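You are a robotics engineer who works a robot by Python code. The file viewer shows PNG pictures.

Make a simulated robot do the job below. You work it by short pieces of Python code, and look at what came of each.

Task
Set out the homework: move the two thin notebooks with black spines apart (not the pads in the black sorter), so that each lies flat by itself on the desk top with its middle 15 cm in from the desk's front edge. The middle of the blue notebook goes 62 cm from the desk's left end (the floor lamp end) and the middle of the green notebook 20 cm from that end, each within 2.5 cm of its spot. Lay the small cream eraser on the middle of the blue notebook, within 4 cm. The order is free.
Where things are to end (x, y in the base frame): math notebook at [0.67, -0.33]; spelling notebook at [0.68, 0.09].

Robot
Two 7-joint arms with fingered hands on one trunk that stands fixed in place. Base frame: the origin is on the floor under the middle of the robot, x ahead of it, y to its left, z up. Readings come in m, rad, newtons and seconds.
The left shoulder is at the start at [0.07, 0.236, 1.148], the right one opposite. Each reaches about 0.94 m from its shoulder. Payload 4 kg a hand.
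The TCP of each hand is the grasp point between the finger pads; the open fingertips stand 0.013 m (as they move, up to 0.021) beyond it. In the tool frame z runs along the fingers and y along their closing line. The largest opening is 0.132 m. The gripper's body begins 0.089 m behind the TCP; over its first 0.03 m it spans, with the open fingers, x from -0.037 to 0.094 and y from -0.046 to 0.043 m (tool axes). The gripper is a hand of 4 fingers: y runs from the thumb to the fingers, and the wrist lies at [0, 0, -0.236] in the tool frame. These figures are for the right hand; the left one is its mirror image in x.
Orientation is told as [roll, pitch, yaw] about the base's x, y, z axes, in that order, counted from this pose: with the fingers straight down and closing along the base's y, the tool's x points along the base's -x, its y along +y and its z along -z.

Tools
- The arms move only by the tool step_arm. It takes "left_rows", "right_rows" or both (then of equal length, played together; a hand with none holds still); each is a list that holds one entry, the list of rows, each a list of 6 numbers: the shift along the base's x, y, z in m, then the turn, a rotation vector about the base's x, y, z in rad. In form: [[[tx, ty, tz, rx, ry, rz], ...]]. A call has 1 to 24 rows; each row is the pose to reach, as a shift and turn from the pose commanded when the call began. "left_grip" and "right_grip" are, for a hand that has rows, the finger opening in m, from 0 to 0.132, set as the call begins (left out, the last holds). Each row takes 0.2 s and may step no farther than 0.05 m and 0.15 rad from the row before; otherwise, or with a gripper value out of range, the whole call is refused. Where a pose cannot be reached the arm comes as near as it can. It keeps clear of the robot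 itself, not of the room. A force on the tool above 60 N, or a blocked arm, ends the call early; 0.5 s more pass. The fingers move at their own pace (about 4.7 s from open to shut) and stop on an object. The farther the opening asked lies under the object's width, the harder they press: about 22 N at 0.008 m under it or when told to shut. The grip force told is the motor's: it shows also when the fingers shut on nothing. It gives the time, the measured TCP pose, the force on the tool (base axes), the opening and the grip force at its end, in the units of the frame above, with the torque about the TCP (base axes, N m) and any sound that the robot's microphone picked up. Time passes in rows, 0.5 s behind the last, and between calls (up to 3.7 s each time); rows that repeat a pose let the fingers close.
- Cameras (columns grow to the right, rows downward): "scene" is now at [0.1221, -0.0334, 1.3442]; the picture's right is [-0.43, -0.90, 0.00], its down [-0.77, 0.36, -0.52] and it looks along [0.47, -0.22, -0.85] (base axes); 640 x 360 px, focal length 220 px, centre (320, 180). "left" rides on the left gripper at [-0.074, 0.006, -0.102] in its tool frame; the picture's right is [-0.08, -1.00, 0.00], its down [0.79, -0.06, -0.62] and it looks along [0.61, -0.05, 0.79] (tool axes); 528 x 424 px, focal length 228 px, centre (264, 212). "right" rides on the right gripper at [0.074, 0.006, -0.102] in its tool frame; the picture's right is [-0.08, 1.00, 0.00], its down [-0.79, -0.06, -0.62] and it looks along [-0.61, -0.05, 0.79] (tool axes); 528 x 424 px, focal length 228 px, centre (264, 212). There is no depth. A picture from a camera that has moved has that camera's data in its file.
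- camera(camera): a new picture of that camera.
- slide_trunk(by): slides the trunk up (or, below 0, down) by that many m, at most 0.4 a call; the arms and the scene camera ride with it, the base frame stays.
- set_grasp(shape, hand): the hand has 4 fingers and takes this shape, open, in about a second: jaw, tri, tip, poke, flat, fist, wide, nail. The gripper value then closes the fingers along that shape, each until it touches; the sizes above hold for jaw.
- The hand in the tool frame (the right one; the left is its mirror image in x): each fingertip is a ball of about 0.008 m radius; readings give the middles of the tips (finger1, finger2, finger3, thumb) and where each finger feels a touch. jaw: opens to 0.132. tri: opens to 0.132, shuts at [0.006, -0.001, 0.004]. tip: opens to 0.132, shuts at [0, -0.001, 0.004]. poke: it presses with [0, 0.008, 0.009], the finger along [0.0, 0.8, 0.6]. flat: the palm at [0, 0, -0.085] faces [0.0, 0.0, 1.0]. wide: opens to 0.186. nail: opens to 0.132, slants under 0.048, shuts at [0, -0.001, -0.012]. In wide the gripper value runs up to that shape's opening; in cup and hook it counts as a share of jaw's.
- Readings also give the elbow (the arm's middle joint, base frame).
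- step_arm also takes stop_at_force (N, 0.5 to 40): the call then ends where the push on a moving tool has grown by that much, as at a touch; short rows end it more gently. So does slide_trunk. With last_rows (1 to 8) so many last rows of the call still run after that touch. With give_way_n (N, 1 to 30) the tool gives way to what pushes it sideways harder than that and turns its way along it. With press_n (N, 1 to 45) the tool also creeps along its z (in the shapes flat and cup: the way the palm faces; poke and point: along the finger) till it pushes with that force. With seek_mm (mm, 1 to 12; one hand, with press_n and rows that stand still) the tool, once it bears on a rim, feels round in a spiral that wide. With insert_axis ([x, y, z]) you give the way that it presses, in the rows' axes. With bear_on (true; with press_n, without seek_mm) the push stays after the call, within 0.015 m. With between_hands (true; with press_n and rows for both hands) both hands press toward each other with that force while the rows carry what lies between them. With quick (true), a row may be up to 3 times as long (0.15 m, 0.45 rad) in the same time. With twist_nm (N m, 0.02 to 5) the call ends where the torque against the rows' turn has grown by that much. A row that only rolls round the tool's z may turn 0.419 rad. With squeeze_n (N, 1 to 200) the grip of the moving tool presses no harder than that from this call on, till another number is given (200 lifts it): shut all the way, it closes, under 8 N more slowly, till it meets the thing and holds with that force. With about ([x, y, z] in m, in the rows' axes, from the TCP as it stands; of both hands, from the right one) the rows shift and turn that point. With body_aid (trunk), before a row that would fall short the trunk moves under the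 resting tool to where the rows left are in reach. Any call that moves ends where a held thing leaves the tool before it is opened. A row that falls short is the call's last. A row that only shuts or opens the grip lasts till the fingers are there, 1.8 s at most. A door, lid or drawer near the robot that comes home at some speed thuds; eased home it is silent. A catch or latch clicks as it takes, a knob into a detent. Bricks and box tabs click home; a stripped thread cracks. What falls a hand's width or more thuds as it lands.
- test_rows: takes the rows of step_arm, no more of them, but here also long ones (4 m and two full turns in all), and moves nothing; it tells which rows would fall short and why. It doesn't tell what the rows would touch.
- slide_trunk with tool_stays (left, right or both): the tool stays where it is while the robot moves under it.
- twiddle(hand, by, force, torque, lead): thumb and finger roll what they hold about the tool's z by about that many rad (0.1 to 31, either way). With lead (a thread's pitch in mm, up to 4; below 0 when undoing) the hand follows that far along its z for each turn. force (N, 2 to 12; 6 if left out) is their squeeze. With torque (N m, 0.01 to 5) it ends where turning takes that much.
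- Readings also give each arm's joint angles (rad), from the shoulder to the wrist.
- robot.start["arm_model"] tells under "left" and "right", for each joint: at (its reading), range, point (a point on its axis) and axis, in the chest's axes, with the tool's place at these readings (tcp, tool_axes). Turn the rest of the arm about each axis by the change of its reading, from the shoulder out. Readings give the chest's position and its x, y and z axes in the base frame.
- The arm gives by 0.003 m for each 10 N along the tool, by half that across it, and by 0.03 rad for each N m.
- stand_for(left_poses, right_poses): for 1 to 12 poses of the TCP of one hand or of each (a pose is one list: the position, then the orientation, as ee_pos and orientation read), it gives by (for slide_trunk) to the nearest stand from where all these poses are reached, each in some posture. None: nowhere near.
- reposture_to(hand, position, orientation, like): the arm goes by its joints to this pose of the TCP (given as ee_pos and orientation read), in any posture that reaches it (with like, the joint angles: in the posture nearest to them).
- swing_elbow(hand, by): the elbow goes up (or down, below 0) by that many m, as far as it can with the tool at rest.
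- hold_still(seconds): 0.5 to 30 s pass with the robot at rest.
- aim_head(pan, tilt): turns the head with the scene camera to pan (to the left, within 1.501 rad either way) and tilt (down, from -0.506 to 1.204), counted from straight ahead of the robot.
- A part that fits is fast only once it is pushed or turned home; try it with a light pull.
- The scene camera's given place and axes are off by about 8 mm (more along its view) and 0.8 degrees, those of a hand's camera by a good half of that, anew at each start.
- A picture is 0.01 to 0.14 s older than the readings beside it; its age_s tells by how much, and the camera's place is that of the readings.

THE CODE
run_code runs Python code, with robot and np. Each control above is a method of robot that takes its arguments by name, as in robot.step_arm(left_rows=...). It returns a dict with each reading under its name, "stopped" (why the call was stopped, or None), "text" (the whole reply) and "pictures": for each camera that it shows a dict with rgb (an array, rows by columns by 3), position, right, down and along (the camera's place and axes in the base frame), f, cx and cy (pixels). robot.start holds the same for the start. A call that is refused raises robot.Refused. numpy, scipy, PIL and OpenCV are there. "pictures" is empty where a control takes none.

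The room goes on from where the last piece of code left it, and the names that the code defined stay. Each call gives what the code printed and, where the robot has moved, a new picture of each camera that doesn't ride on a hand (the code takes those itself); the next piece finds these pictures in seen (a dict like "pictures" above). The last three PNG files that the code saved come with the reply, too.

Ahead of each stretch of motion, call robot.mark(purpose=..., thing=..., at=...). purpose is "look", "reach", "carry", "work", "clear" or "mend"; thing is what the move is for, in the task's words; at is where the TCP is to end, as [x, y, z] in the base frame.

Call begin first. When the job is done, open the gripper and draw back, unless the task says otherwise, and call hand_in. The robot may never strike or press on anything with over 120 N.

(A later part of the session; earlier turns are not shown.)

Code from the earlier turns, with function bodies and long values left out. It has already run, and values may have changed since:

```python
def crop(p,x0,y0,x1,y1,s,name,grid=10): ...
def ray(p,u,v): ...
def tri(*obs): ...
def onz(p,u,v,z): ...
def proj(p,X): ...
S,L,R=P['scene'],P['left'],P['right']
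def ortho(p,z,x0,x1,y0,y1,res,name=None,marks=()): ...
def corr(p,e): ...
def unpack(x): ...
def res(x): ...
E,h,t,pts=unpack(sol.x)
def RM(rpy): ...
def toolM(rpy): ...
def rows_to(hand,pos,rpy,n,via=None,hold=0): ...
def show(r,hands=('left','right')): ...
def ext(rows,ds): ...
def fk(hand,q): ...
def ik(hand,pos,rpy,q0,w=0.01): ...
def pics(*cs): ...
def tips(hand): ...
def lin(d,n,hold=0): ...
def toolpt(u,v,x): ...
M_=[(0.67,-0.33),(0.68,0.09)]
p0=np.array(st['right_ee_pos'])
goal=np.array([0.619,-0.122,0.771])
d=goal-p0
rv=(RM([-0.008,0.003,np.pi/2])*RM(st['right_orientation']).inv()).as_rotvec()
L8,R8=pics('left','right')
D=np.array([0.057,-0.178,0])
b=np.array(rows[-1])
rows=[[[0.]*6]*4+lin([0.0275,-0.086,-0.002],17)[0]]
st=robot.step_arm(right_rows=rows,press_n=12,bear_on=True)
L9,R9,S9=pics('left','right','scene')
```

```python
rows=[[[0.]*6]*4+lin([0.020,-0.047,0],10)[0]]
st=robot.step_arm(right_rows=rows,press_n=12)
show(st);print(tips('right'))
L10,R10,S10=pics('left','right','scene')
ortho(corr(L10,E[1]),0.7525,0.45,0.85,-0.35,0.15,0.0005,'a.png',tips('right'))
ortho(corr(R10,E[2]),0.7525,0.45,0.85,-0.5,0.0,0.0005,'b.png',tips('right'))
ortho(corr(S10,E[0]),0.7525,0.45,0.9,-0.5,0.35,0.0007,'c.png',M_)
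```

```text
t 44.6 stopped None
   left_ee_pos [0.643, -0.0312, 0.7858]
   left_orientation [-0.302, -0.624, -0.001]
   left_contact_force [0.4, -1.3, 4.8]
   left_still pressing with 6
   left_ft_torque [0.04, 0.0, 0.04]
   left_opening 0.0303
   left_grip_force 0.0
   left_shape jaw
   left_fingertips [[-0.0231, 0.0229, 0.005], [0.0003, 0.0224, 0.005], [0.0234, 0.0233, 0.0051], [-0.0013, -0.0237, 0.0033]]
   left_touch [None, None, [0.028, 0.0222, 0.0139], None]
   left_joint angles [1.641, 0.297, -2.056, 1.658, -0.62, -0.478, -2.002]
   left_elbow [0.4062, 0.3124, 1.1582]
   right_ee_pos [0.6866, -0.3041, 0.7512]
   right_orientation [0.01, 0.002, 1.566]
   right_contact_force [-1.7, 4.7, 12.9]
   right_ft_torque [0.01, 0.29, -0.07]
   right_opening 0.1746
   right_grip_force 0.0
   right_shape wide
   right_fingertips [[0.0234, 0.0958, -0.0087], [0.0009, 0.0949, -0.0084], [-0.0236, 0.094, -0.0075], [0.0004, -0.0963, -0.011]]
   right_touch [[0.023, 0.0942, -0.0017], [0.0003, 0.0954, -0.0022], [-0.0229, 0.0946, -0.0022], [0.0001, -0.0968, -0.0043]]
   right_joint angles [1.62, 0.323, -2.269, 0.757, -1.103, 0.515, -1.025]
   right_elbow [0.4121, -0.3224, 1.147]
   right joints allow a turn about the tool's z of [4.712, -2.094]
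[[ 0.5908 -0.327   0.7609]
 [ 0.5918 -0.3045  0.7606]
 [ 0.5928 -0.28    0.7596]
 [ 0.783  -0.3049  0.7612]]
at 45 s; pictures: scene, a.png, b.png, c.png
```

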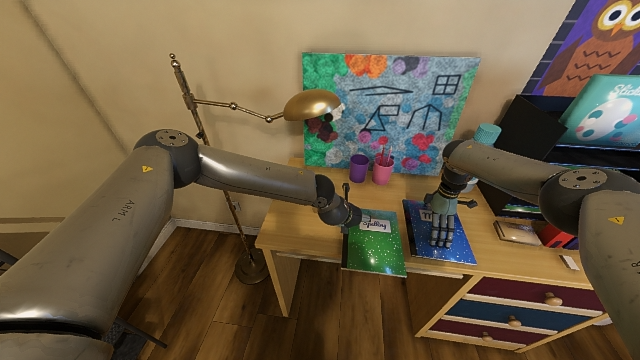

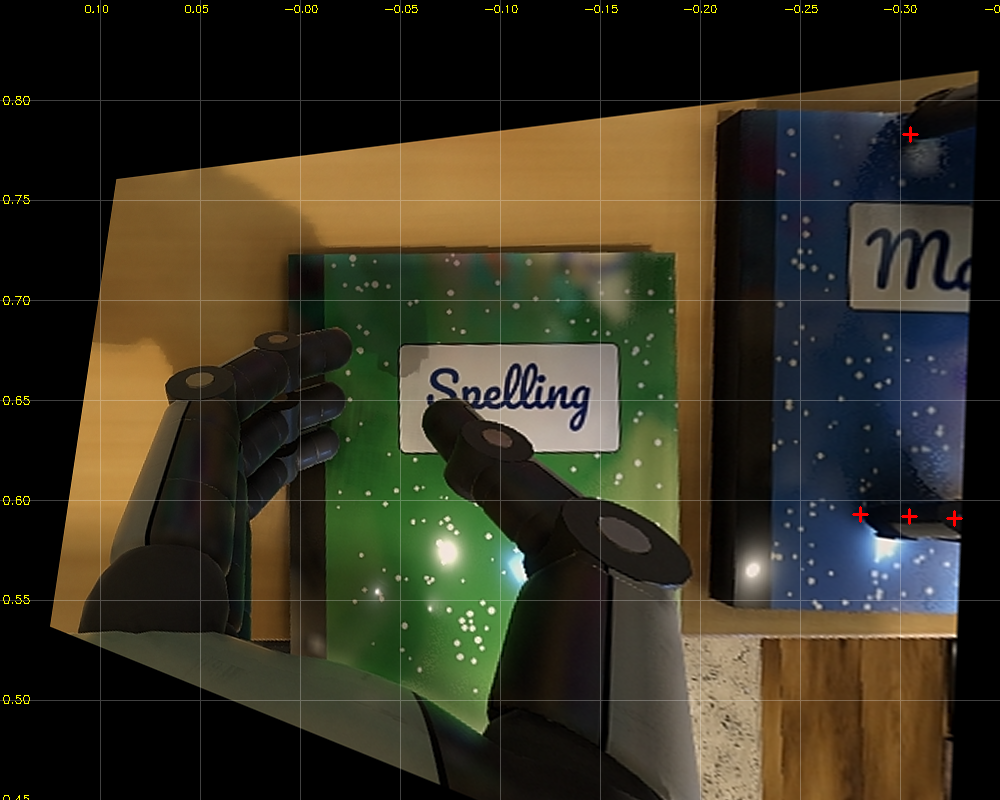

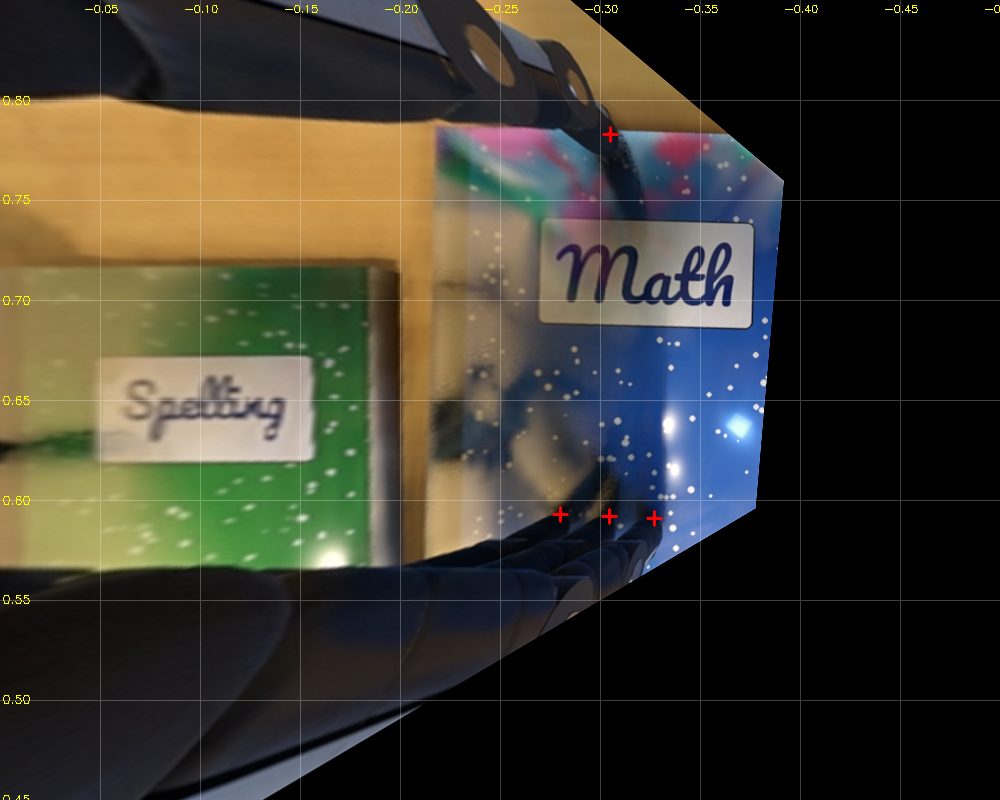

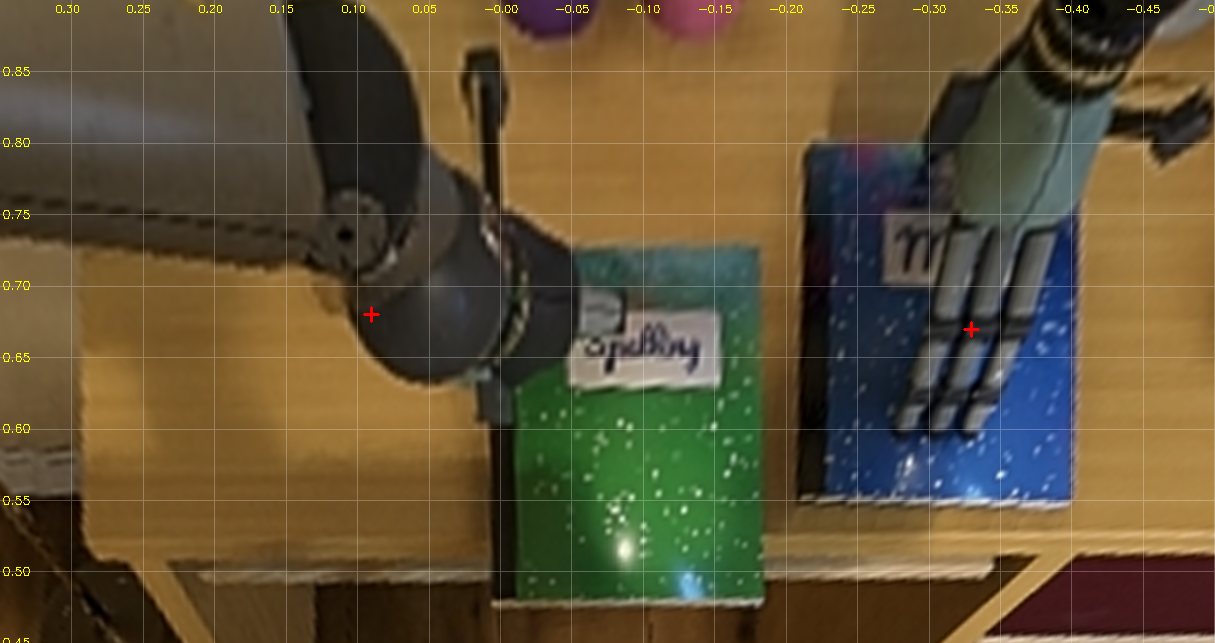

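```python
rows=[[[0.]*6]*3+lin([0.002,-0.021,0],7)[0]]
st=robot.step_arm(right_rows=rows,press_n=18)
show(st,['right']);print(tips('right'))
L10,R10,S10=pics('left','right','scene')
ortho(corr(R10,E[2]),0.7525,0.45,0.85,-0.5,0.0,0.0005,'b.png',tips('right'))
ortho(corr(S10,E[0]),0.7525,0.45,0.9,-0.5,0.35,0.0007,'c.png',M_)
```

```text
t 47.0 stopped None
   right_ee_pos [0.69, -0.3239, 0.7509]
   right_orientation [0.009, 0.004, 1.565]
   right_contact_force [-0.7, 6.7, 17.8]
   right_ft_torque [-0.02, 0.37, -0.14]
   right_opening 0.1738
   right_grip_force 0.0
   right_shape wide
   right_fingertips [[0.0234, 0.0958, -0.0087], [0.0009, 0.0949, -0.0084], [-0.0233, 0.0947, -0.0078], [0.0004, -0.0963, -0.011]]
   right_touch [[0.0234, 0.095, -0.0015], [-0.0001, 0.0949, -0.0021], [-0.0228, 0.0948, -0.002], [-0.0001, -0.097, -0.0033]]
   right_joint angles [1.609, 0.325, -2.302, 0.7, -1.094, 0.557, -1.066]
   right_elbow [0.4068, -0.3223, 1.1403]
   right joints allow a turn about the tool's z of [4.538, -2.094]
[[ 0.5941 -0.3467  0.7606]
 [ 0.5952 -0.3242  0.7602]
 [ 0.5955 -0.3     0.7595]
 [ 0.7864 -0.3248  0.761 ]]
at 47 s; pictures: scene, b.png, c.png
```

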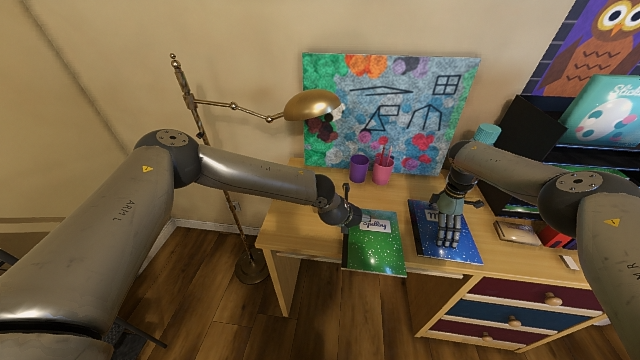

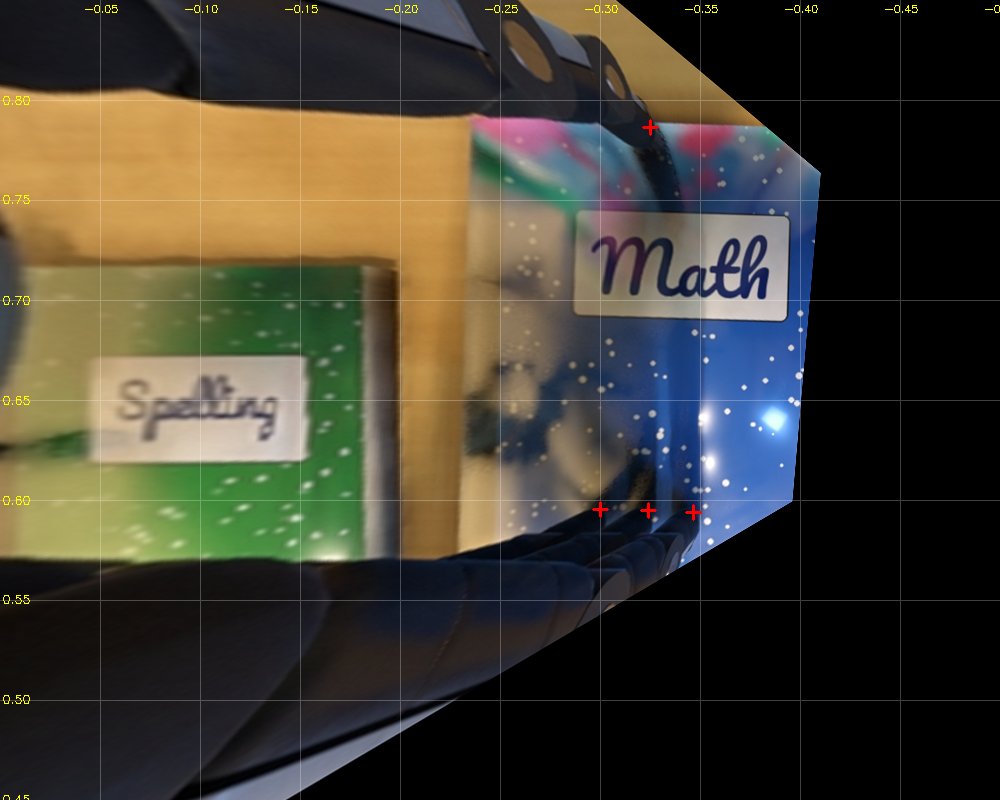

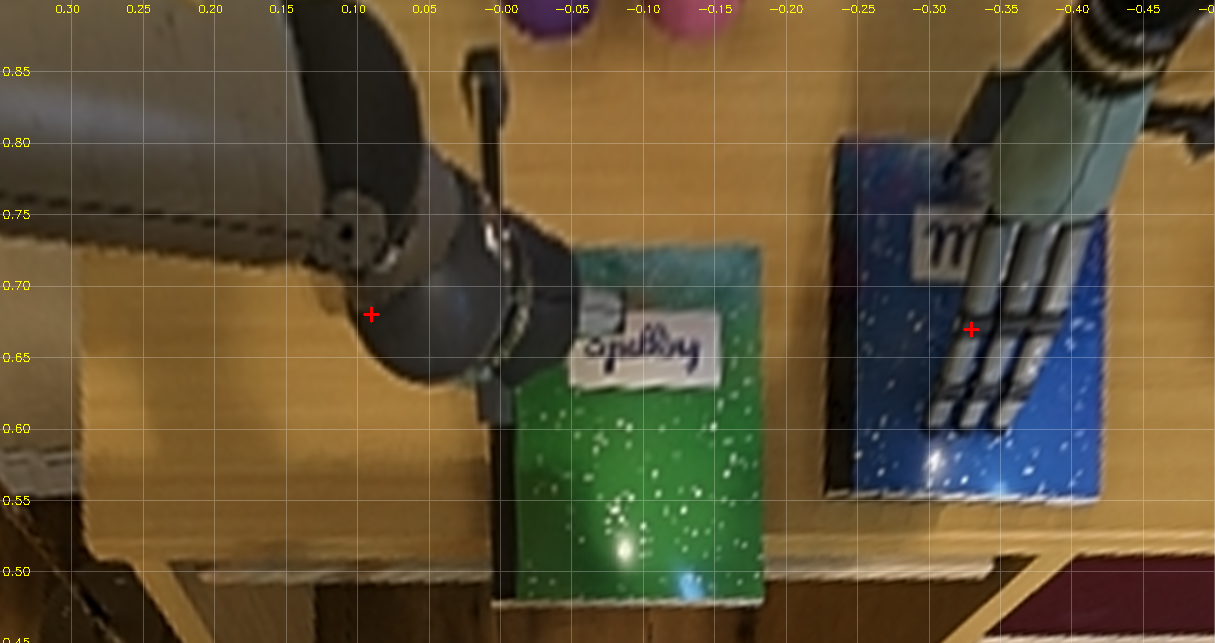

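```python
Lrpy2=[0.06,-0.42,-0.9]
Ml=toolM(Lrpy2);f3=Ml@[0.023,0.1016,-0.0126];th=Ml@[0,-0.1012,-0.0156]
Lt2=np.array([0.598,-0.096,0.7615])-(f3+th)/2
print(Lt2,Lt2+f3,Lt2+th)
Dg=np.array([0.678-0.598,0.090+0.089,0])
Erpy=[0,-0.3,-0.03]
def lifted(hand,pos,rpy,n,via):
    rows=rows_to(hand,pos,rpy,n,via=via)[0]
    return [[[0,0,0.005,0,0,0],[0,0,0.012,0,0,0]]+[[a[0],a[1],max(a[2],0.012+0.004*min(i+1,3)) if i<n//2 else a[2],*a[3:]] for i,a in enumerate(rows)]]
pl=np.array(st['left_ee_pos']);pr=np.array(st['right_ee_pos'])
lr=lifted('left',[Lt2[0],Lt2[1],0.795],Lrpy2,19,[pl+[0,0,0.06]])
rr=lifted('right',[0.562,-0.672,0.835],Erpy,19,[pr+[-0.02,0,0.13],[0.55,-0.58,0.88]])
print(robot.test_rows(left_rows=lr,right_rows=rr)['text'])
dz=Lt2[2]-0.795
print(robot.test_rows(left_rows=ext(lr,[(0,0,dz),Dg/2+[0,0,dz],Dg+[0,0,dz]]),right_rows=ext(rr,[(0,0,0),(0,0,0),(0.024,0,-0.09)]))['text'])
for p in (Lt2,Lt2+Dg):
    q,e=ik('left',p,Lrpy2,np.array(st['left_joint angles']));print(q,e,fk('left',q)[0][3:])
crop(S10,260,70,360,150,8,'a.png')
for uv in ((283,112),(340,104),(312,88),(295,121)):
    o,d=ray(corr(S10,E[0]),*uv);print(uv,o+d*(0.755-o[0])/d[0])
```

```text
[ 0.6086 -0.1083  0.7533] [ 0.6697 -0.0233  0.761 ] [ 0.5263 -0.1687  0.762 ]
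every row is in reach
left fingertips at the last pose, as now bent (base frame): [[0.641, -0.112, 0.797], [0.628, -0.095, 0.788], [0.615, -0.079, 0.777], [0.591, -0.125, 0.787]]
right fingertips at the last pose, as now bent (base frame): [[0.539, -0.581, 0.826], [0.561, -0.582, 0.833], [0.583, -0.582, 0.84], [0.555, -0.774, 0.837]]
every row is in reach
left fingertips at the last pose, as now bent (base frame): [[0.721, 0.067, 0.755], [0.708, 0.084, 0.746], [0.695, 0.1, 0.736], [0.671, 0.054, 0.745]]
right fingertips at the last pose, as now bent (base frame): [[0.563, -0.581, 0.736], [0.585, -0.582, 0.743], [0.607, -0.582, 0.75], [0.579, -0.774, 0.747]]
[ 1.7164 -0.0311 -2.1855  1.3676 -0.6623 -0.0125 -2.5569] 3.664802149416779e-05 [[ 0.4127  0.2023  1.1811]
 [ 0.5151 -0.0195  1.0405]
 [ 0.5377 -0.0418  0.9687]
 [ 0.5542 -0.0572  0.9186]
 [ 0.6086 -0.1083  0.7533]]
[ 1.7579  0.2742 -2.3404  1.3322 -0.5008  0.167  -2.8259] 4.4795254810505894e-05 [[0.406  0.3111 1.1904]
 [0.5827 0.154  1.0369]
 [0.6177 0.1372 0.9687]
 [0.6342 0.1218 0.9186]
 [0.6886 0.0707 0.7533]]
(283, 112) [0.755  0.2198 1.1036]
(340, 104) [0.755  0.0512 1.1373]
(312, 88) [0.755  0.13   1.1772]
(295, 121) [0.755  0.185  1.0771]
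at 47 s; pictures: scene, a.png
```

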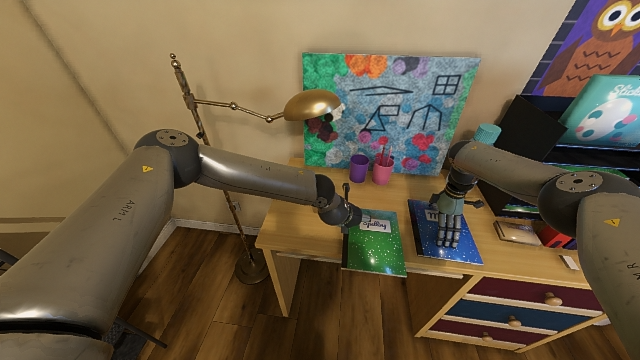

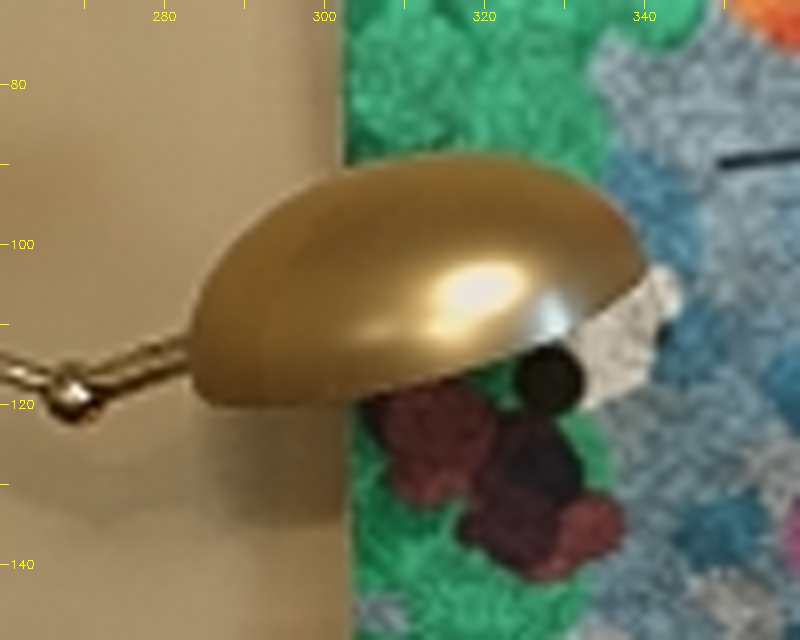

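```python
robot.mark(purpose="reach",thing="green notebook (left hand), eraser (right hand)",at=[float(v) for v in Lt2])
st=robot.step_arm(left_rows=lr,right_rows=rr,left_grip=0.132,right_grip=0.174)
show(st)
if not st['stopped']:
    st=robot.set_grasp(shape='wide',hand='left')
show(st,['left']);print(tips('left'))
L11,R11,S11=pics('left','right','scene')
ortho(corr(L11,E[1]),0.7535,0.42,0.85,-0.35,0.15,0.0005,'a.png',tips('left'))
ortho(corr(R11,E[2]),0.756,0.48,0.72,-0.82,-0.5,0.0003,'b.png')
ortho(corr(S11,E[0]),0.7525,0.45,0.9,-0.5,0.35,0.0007,'c.png',M_)
```

```text
t 52.6 stopped None
   left_ee_pos [0.6074, -0.1086, 0.7903]
   left_orientation [0.061, -0.416, -0.896]
   left_contact_force [0.5, -0.3, -0.1]
   left_ft_torque [0.01, 0.03, -0.01]
   left_opening 0.132
   left_grip_force 0.1
   left_shape jaw
   left_fingertips [[-0.0235, 0.0739, 0.0044], [-0.0008, 0.0742, 0.0058], [0.0236, 0.074, 0.0051], [-0.0001, -0.0761, 0.0041]]
   left_joint angles [1.765, 0.01, -2.122, 1.438, -0.728, -0.019, -2.545]
   left_elbow [0.4137, 0.2105, 1.1985]
   left joints allow a turn about the tool's z of [0.698, -6.109]
   right_ee_pos [0.5606, -0.6777, 0.8243]
   right_orientation [-0.009, -0.297, -0.024]
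   right_contact_force [-0.4, 0.2, 0.6]
   right_ft_torque [0.01, -0.03, 0.02]
   right_opening 0.1735
   right_grip_force 0.1
   right_shape wide
   right_fingertips [[0.0234, 0.0958, -0.0087], [0.0002, 0.0952, -0.0095], [-0.0223, 0.0962, -0.008], [0.0004, -0.0957, -0.0108]]
   right_joint angles [1.724, 1.255, -1.927, 1.025, -1.114, 0.192, -0.15]
   right_elbow [0.2062, -0.557, 1.1558]
   right joints allow a turn about the tool's z of [3.316, -2.967]
t 53.5 stopped None
   left_ee_pos [0.6073, -0.1087, 0.7902]
   left_orientation [0.061, -0.416, -0.896]
   left_contact_force [-1.0, 0.6, -0.3]
   left_ft_torque [0.01, 0.02, -0.02]
   left_opening 0.1842
   left_grip_force 0.0
   left_shape wide
   left_fingertips [[-0.0227, 0.1008, -0.0123], [-0.0002, 0.1015, -0.0117], [0.0233, 0.1008, -0.0114], [0.0009, -0.101, -0.015]]
   left_joint angles [1.765, 0.01, -2.122, 1.438, -0.728, -0.019, -2.545]
   left_elbow [0.4137, 0.2105, 1.1985]
[[ 0.6936 -0.0567  0.8162]
 [ 0.6815 -0.0404  0.8066]
 [ 0.6676 -0.0241  0.7968]
 [ 0.5251 -0.1688  0.7979]]
at 53 s; pictures: scene, a.png, b.png, c.png
```

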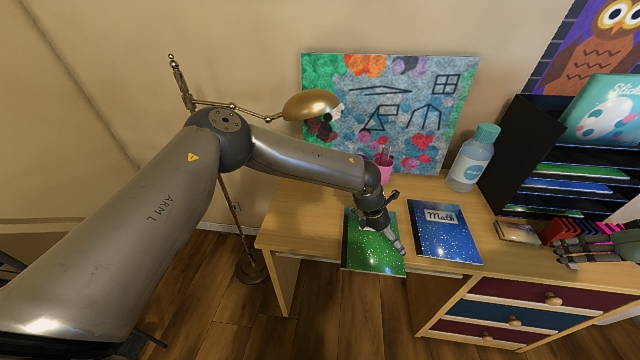

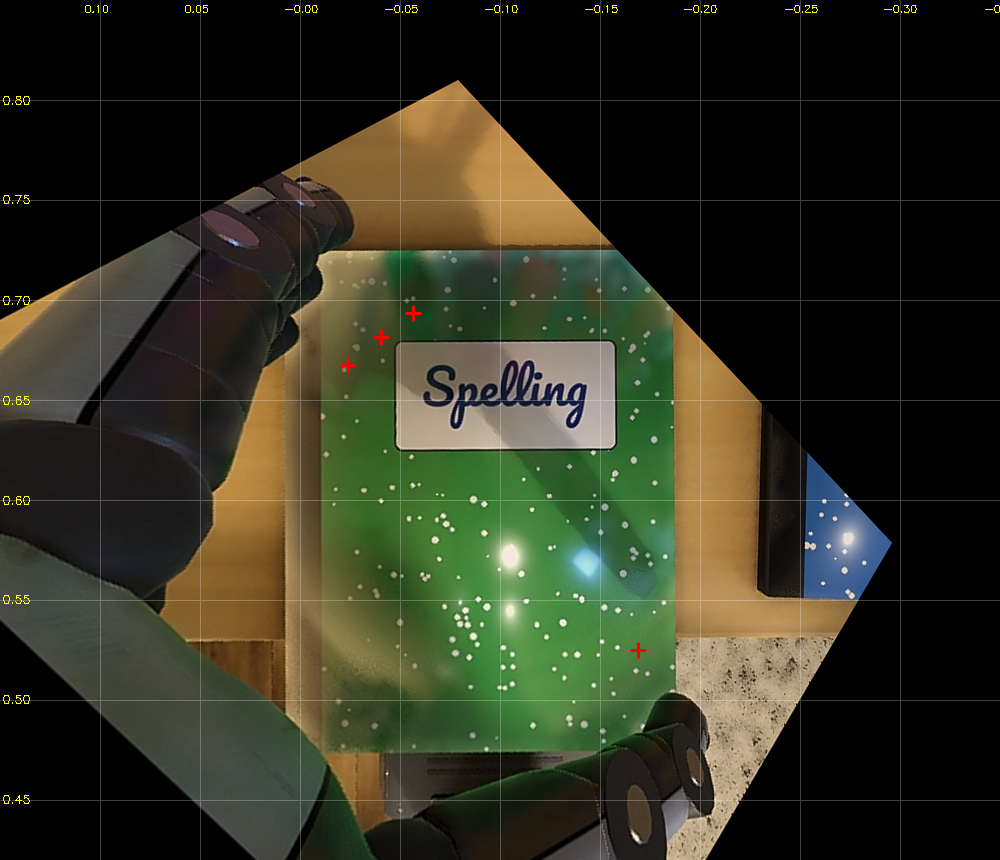

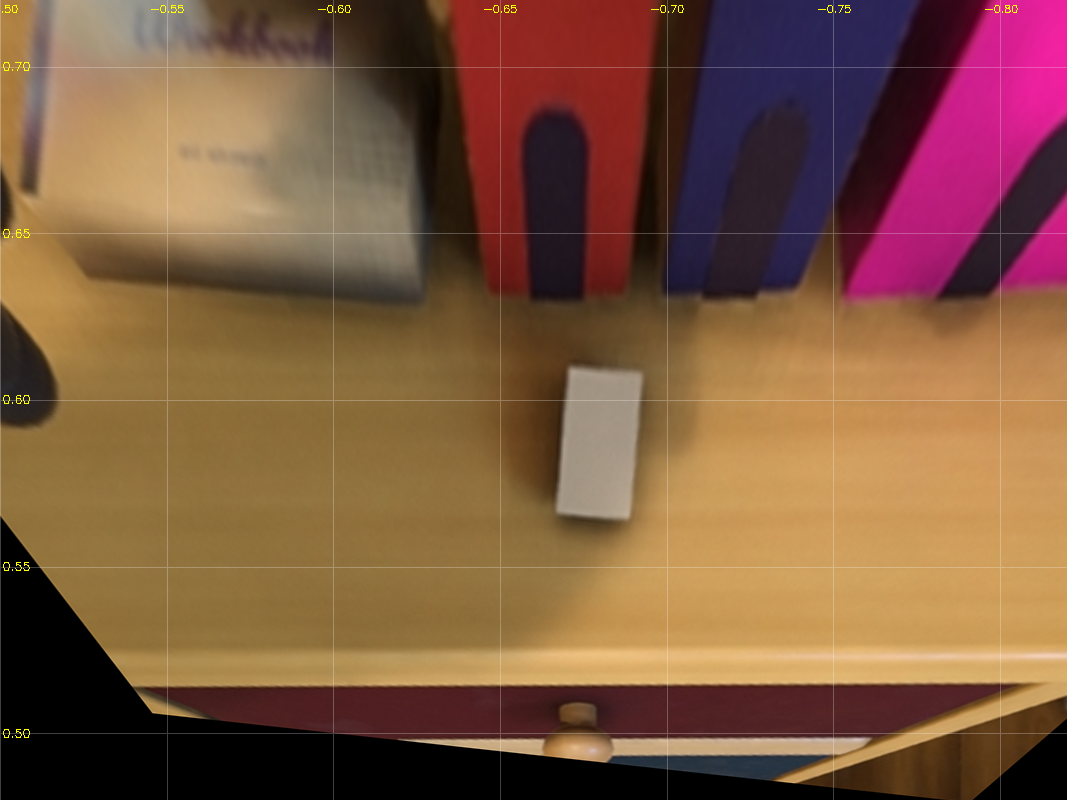

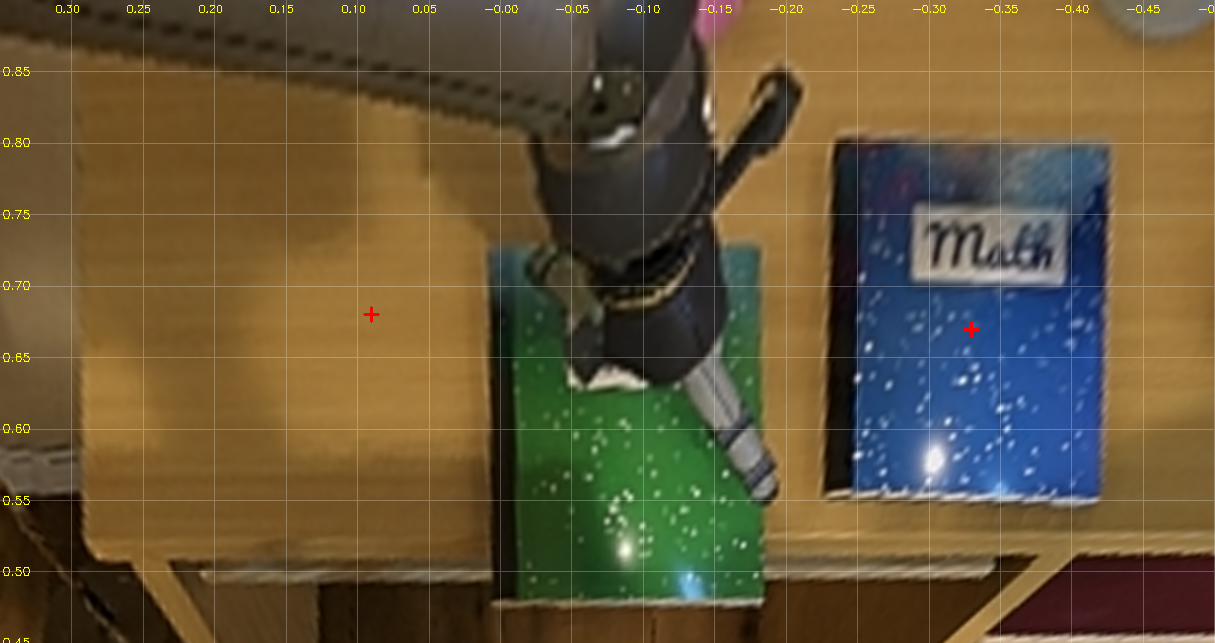

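```python
st=robot.step_arm(left_rows=lin([0.008,0,-0.042],10),stop_at_force=2.5)
show(st,['left']);print(tips('left'))
Lstart=np.array(st['left_ee_pos'])
if st['stopped'] and tips('left')[:,2].min()<0.766:
    robot.mark(purpose="carry",thing="green notebook",at=[float(v) for v in Lstart+Dg])
    rows=[[[0.]*6]*5+lin(Dg*0.2,6)[0]]
    st=robot.step_arm(left_rows=rows,press_n=18,insert_axis=[0,0,-1],bear_on=True)
    show(st,['left']);print(tips('left'))
    L12,S12=pics('left','scene')
    ortho(corr(L12,E[1]),0.7535,0.42,0.85,-0.25,0.25,0.0005,'a.png',tips('left'))
```

```text
t 56.1 stopped stopped in row 10 (left hand): the force on the tool changed by as much as was asked; the commanded pose now lies on the row's line, as far along as the tool got
   left_ee_pos [0.6157, -0.1092, 0.7546]
   left_orientation [0.06, -0.414, -0.898]
   left_contact_force [-1.3, 0.7, 0.5]
   left_ft_torque [0.0, 0.0, 0.02]
   left_opening 0.1852
   left_grip_force 0.1
   left_shape wide
   left_fingertips [[-0.0227, 0.1008, -0.0123], [-0.0002, 0.1015, -0.0117], [0.023, 0.1036, -0.0126], [-0.0005, -0.1037, -0.0172]]
   left_touch [None, None, None, [0.004, -0.1032, -0.0075]]
   left_joint angles [1.689, -0.016, -2.162, 1.356, -0.679, -0.03, -2.587]
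   left_elbow [0.4156, 0.2027, 1.1746]
   left joints allow a turn about the tool's z of [0.698, -6.283]
[[ 0.7022 -0.0574  0.7805]
 [ 0.6901 -0.0411  0.7709]
 [ 0.6782 -0.0228  0.7625]
 [ 0.5315 -0.1713  0.7648]]
t 58.8 stopped None
   left_ee_pos [0.6321, -0.0781, 0.7506]
   left_orientation [0.062, -0.417, -0.898]
   left_contact_force [-1.6, -6.1, 14.3]
   left_still pressing with 18
   left_ft_torque [-0.11, 0.52, 0.23]
   left_opening 0.1854
   left_grip_force 0.0
   left_shape wide
   left_fingertips [[-0.0227, 0.1008, -0.0123], [-0.0002, 0.1015, -0.0117], [0.023, 0.1036, -0.0126], [-0.0005, -0.1037, -0.0172]]
   left_touch [None, None, [0.0244, 0.1018, -0.0082], [0.0033, -0.1061, -0.0112]]
   left_joint angles [1.693, 0.045, -2.189, 1.36, -0.644, -0.01, -2.637]
   left_elbow [0.4179, 0.2256, 1.1732]
   left joints allow a turn about the tool's z of [0.524, -6.283]
[[ 0.7184 -0.0262  0.7767]
 [ 0.7063 -0.0099  0.7671]
 [ 0.6945  0.0083  0.7587]
 [ 0.5479 -0.1402  0.7606]]
at 59 s; pictures: scene, a.png
```

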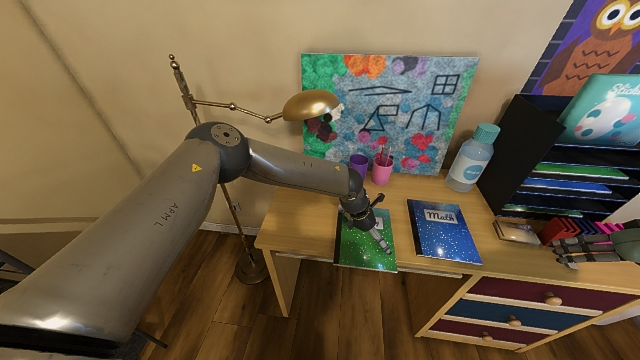

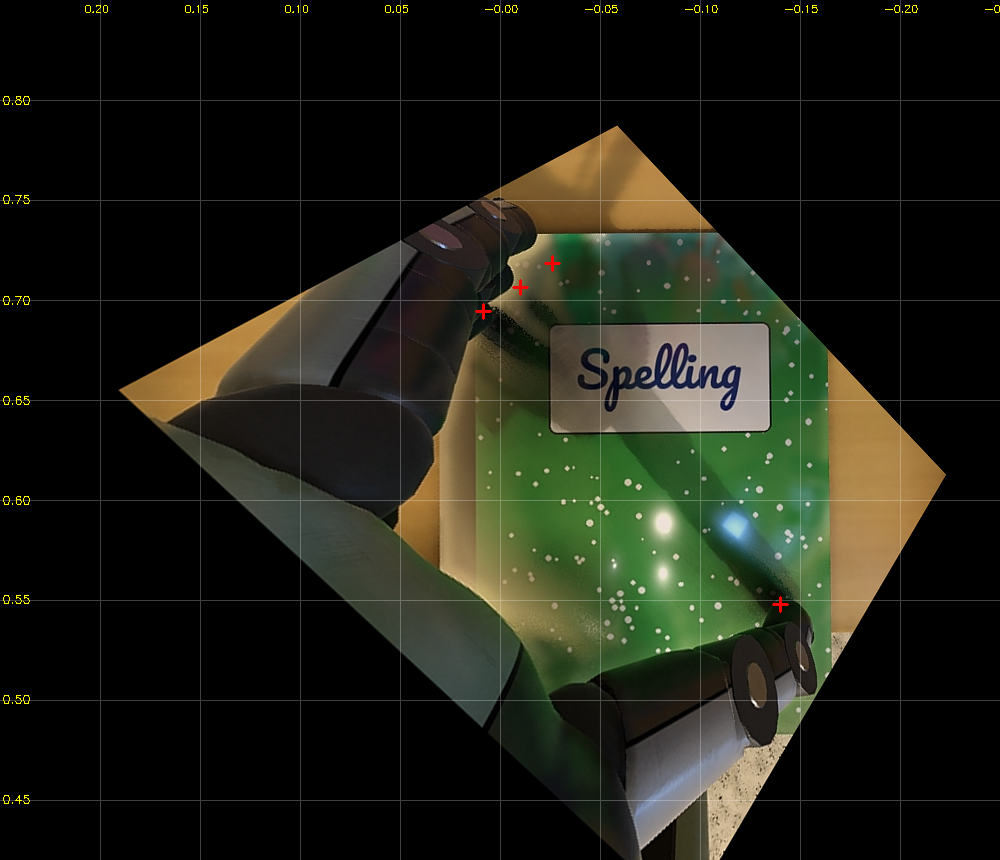

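```python
rows=[[[0.]*6]*4+lin([0.032,0.07,0],14)[0]]
st=robot.step_arm(left_rows=rows,press_n=21,insert_axis=[0,0,-1],bear_on=True)
show(st,['left']);print(tips('left'))
L12,S12=pics('left','scene')
ortho(corr(L12,E[1]),0.7535,0.42,0.85,-0.25,0.25,0.0005,'a.png',tips('left'))
```

```text
t 62.9 stopped None
   left_ee_pos [0.6644, -0.0083, 0.7519]
   left_orientation [0.06, -0.419, -0.897]
   left_contact_force [-3.2, -6.6, 22.1]
   left_still pressing with 21
   left_ft_torque [0.21, 0.3, 0.13]
   left_opening 0.1852
   left_grip_force 0.0
   left_shape wide
   left_fingertips [[-0.0227, 0.1008, -0.0123], [-0.0002, 0.1015, -0.0117], [0.0224, 0.1018, -0.0133], [0.0004, -0.102, -0.0164]]
   left_touch [None, None, [0.0248, 0.1026, -0.0078], [0.0036, -0.1065, -0.0111]]
   left_joint angles [1.705, 0.171, -2.238, 1.347, -0.583, 0.061, -2.752]
   left_elbow [0.4184, 0.2715, 1.1745]
   left joints allow a turn about the tool's z of [0.349, -6.283]
[[ 0.7507  0.0436  0.7779]
 [ 0.7386  0.06    0.7682]
 [ 0.7255  0.0768  0.7605]
 [ 0.5812 -0.0689  0.7611]]
at 63 s; pictures: scene, a.png
```

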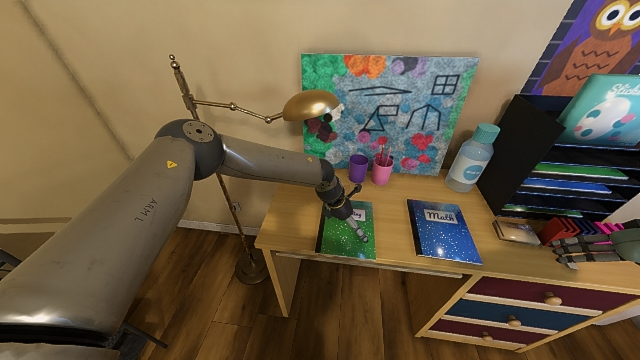

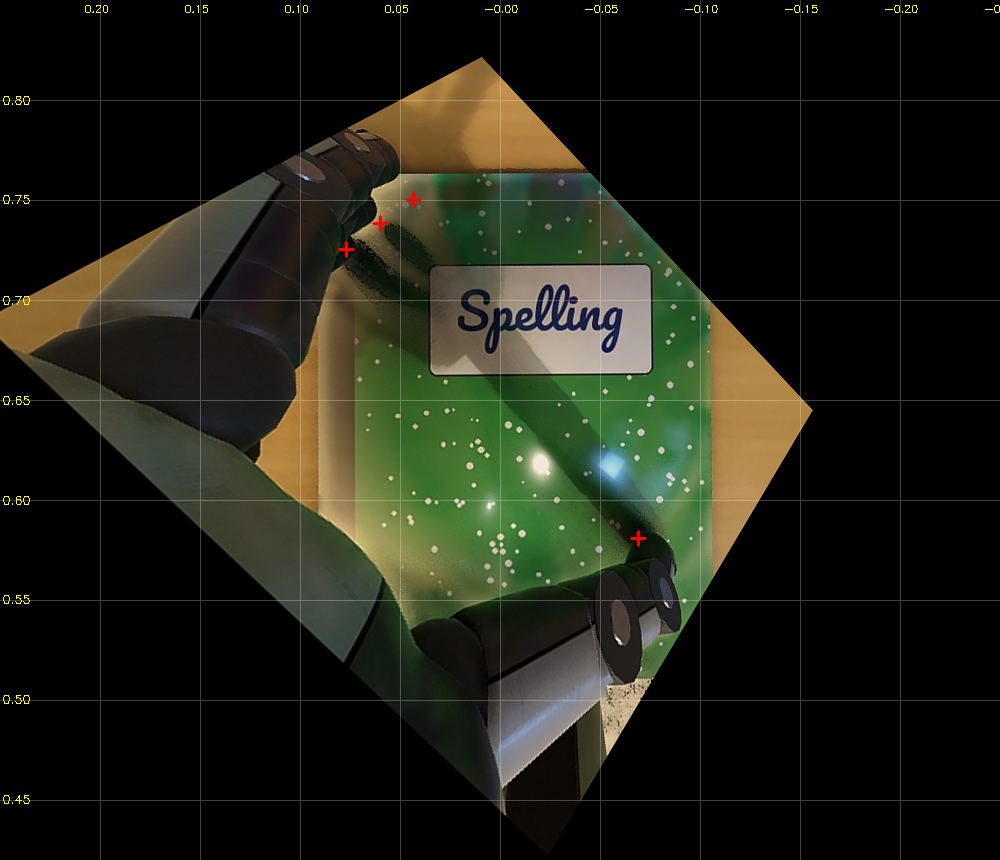

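```python
p=np.array(st['left_ee_pos'])
rows=rows_to('left',p+[0.042,0.098,0],None,18)
t_=robot.test_rows(left_rows=rows)['text'];print(t_)
if 'short' not in t_:
    st=robot.step_arm(left_rows=rows)
show(st,['left']);print(tips('left'))
L12,S12=pics('left','scene')
ortho(corr(L12,E[1]),0.7535,0.45,0.88,-0.15,0.35,0.0005,'a.png',tips('left'))
ortho(corr(S12,E[0]),0.7535,0.45,0.9,-0.5,0.35,0.0007,'c.png',M_)
```

```text
every row is in reach
left fingertips at the last pose, as now bent (base frame): [[0.793, 0.147, 0.765], [0.78, 0.163, 0.756], [0.767, 0.18, 0.747], [0.623, 0.034, 0.749]]
t 66.9 stopped None
   left_ee_pos [0.706, 0.0901, 0.751]
   left_orientation [0.057, -0.419, -0.895]
   left_contact_force [-1.7, -6.5, 20.9]
   left_ft_torque [0.14, 0.4, 0.19]
   left_opening 0.1851
   left_grip_force 0.0
   left_shape wide
   left_fingertips [[-0.0227, 0.1008, -0.0123], [-0.0002, 0.1015, -0.0117], [0.0235, 0.1033, -0.0129], [-0.0003, -0.1025, -0.0173]]
   left_touch [None, None, [0.0251, 0.102, -0.0078], [0.0034, -0.106, -0.0107]]
   left_joint angles [1.709, 0.309, -2.307, 1.255, -0.513, 0.199, -2.909]
   left_elbow [0.4062, 0.3205, 1.1726]
   left joints allow a turn about the tool's z of [0.175, -6.283]
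[[0.7924 0.1422 0.7767]
 [0.7802 0.1585 0.767 ]
 [0.7677 0.1769 0.7586]
 [0.6227 0.0289 0.7616]]
at 67 s; pictures: scene, a.png, c.png
```

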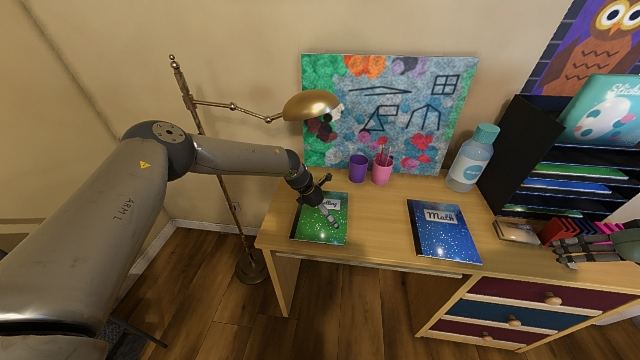

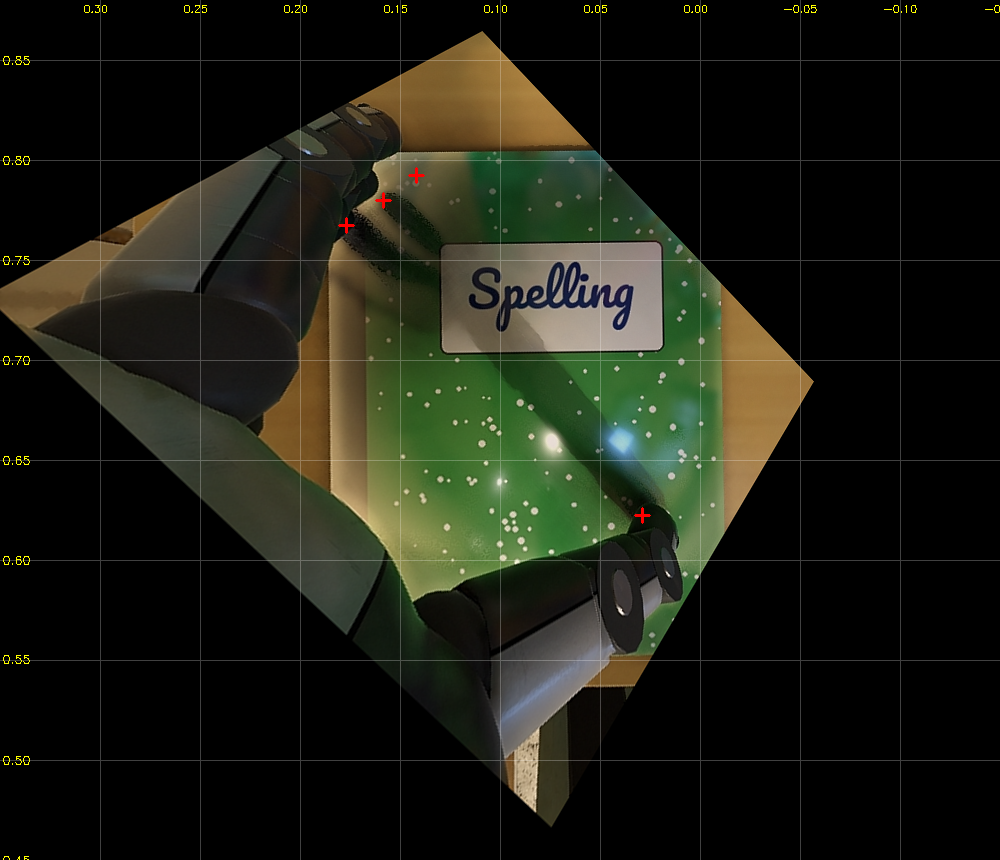

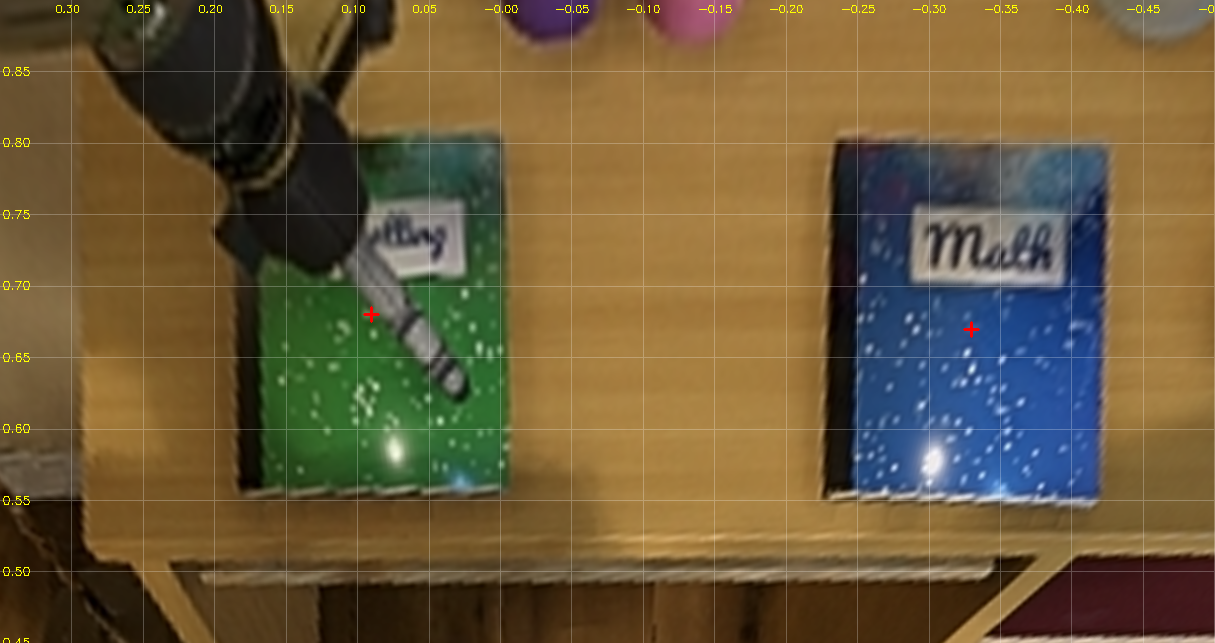

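```python
pl=np.array(st['left_ee_pos'])
rows=rows_to('left',[0.50,0.20,0.86],[0.0,-0.5,-0.45],14,via=[pl+[-0.02,0,0.07]])[0]
lr=[[[0,0,0.008,0,0,0],[0,0,0.017,0,0,0]]+[[a[0],a[1],max(a[2],0.025+0.006*i) if i<8 else a[2],*a[3:]] for i,a in enumerate(rows)]]
t_=robot.test_rows(left_rows=lr)['text'];print(t_)
if 'short' not in t_:
    robot.mark(purpose="clear",thing="green notebook",at=[0.50,0.20,0.85])
    st=robot.step_arm(left_rows=lr)
    robot.mark(purpose="reach",thing="eraser",at=[0.587,-0.68,0.745])
    st=robot.set_grasp(shape='nail',hand='right')
show(st);print(tips('right'))
R13,S13=pics('right','scene')
cR13=corr(R13,E[2])
crop(R13,0,0,528,424,2,'a.png',20)
ortho(cR13,0.756,0.48,0.72,-0.82,-0.5,0.0003,'b.png')
uv=proj(corr(R11,E[2]),[0.5873,-0.6797,0.756])
print(tri((corr(R11,E[2]),*uv),(corr(R,E[2]),132.7,162.9)))
```

```text
every row is in reach
left fingertips at the last pose, as now bent (base frame): [[0.557, 0.289, 0.87], [0.539, 0.298, 0.859], [0.521, 0.309, 0.849], [0.448, 0.116, 0.863]]
t 71.6 stopped None
   left_ee_pos [0.5, 0.2035, 0.8487]
   left_orientation [0.005, -0.499, -0.46]
   left_contact_force [0.4, 0.7, -0.6]
   left_ft_torque [-0.02, 0.0, 0.01]
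   left_opening 0.1851
   left_grip_force 0.2
   left_shape wide
   left_fingertips [[-0.0227, 0.1008, -0.0123], [-0.0002, 0.1015, -0.0117], [0.0226, 0.1, -0.0123], [0.0007, -0.1007, -0.0156]]
   left_joint angles [1.981, 1.021, -2.183, 2.299, -0.86, -0.349, -2.459]
   left_elbow [0.2662, 0.5193, 1.2121]
   right_ee_pos [0.5603, -0.6768, 0.8253]
   right_orientation [-0.008, -0.297, -0.024]
   right_contact_force [0.2, 0.0, 0.0]
   right_ft_torque [-0.02, 0.01, 0.02]
   right_opening 0.1321
   right_grip_force 0.1
   right_shape nail
   right_fingertips [[0.0232, 0.1012, -0.0123], [0.0003, 0.0745, 0.0055], [-0.0234, 0.1024, -0.0114], [0.0004, -0.0769, 0.0023]]
   right_joint angles [1.717, 1.25, -1.923, 1.014, -1.112, 0.197, -0.154]
   right_elbow [0.208, -0.5566, 1.1579]
[[ 0.5372 -0.5749  0.8295]
 [ 0.5636 -0.6024  0.8194]
 [ 0.582  -0.5748  0.8423]
 [ 0.5586 -0.7537  0.8236]]
(array([ 0.5912, -0.68  ,  0.7515]), [0.0001, 0.0001])
at 72 s; pictures: scene, a.png, b.png
```

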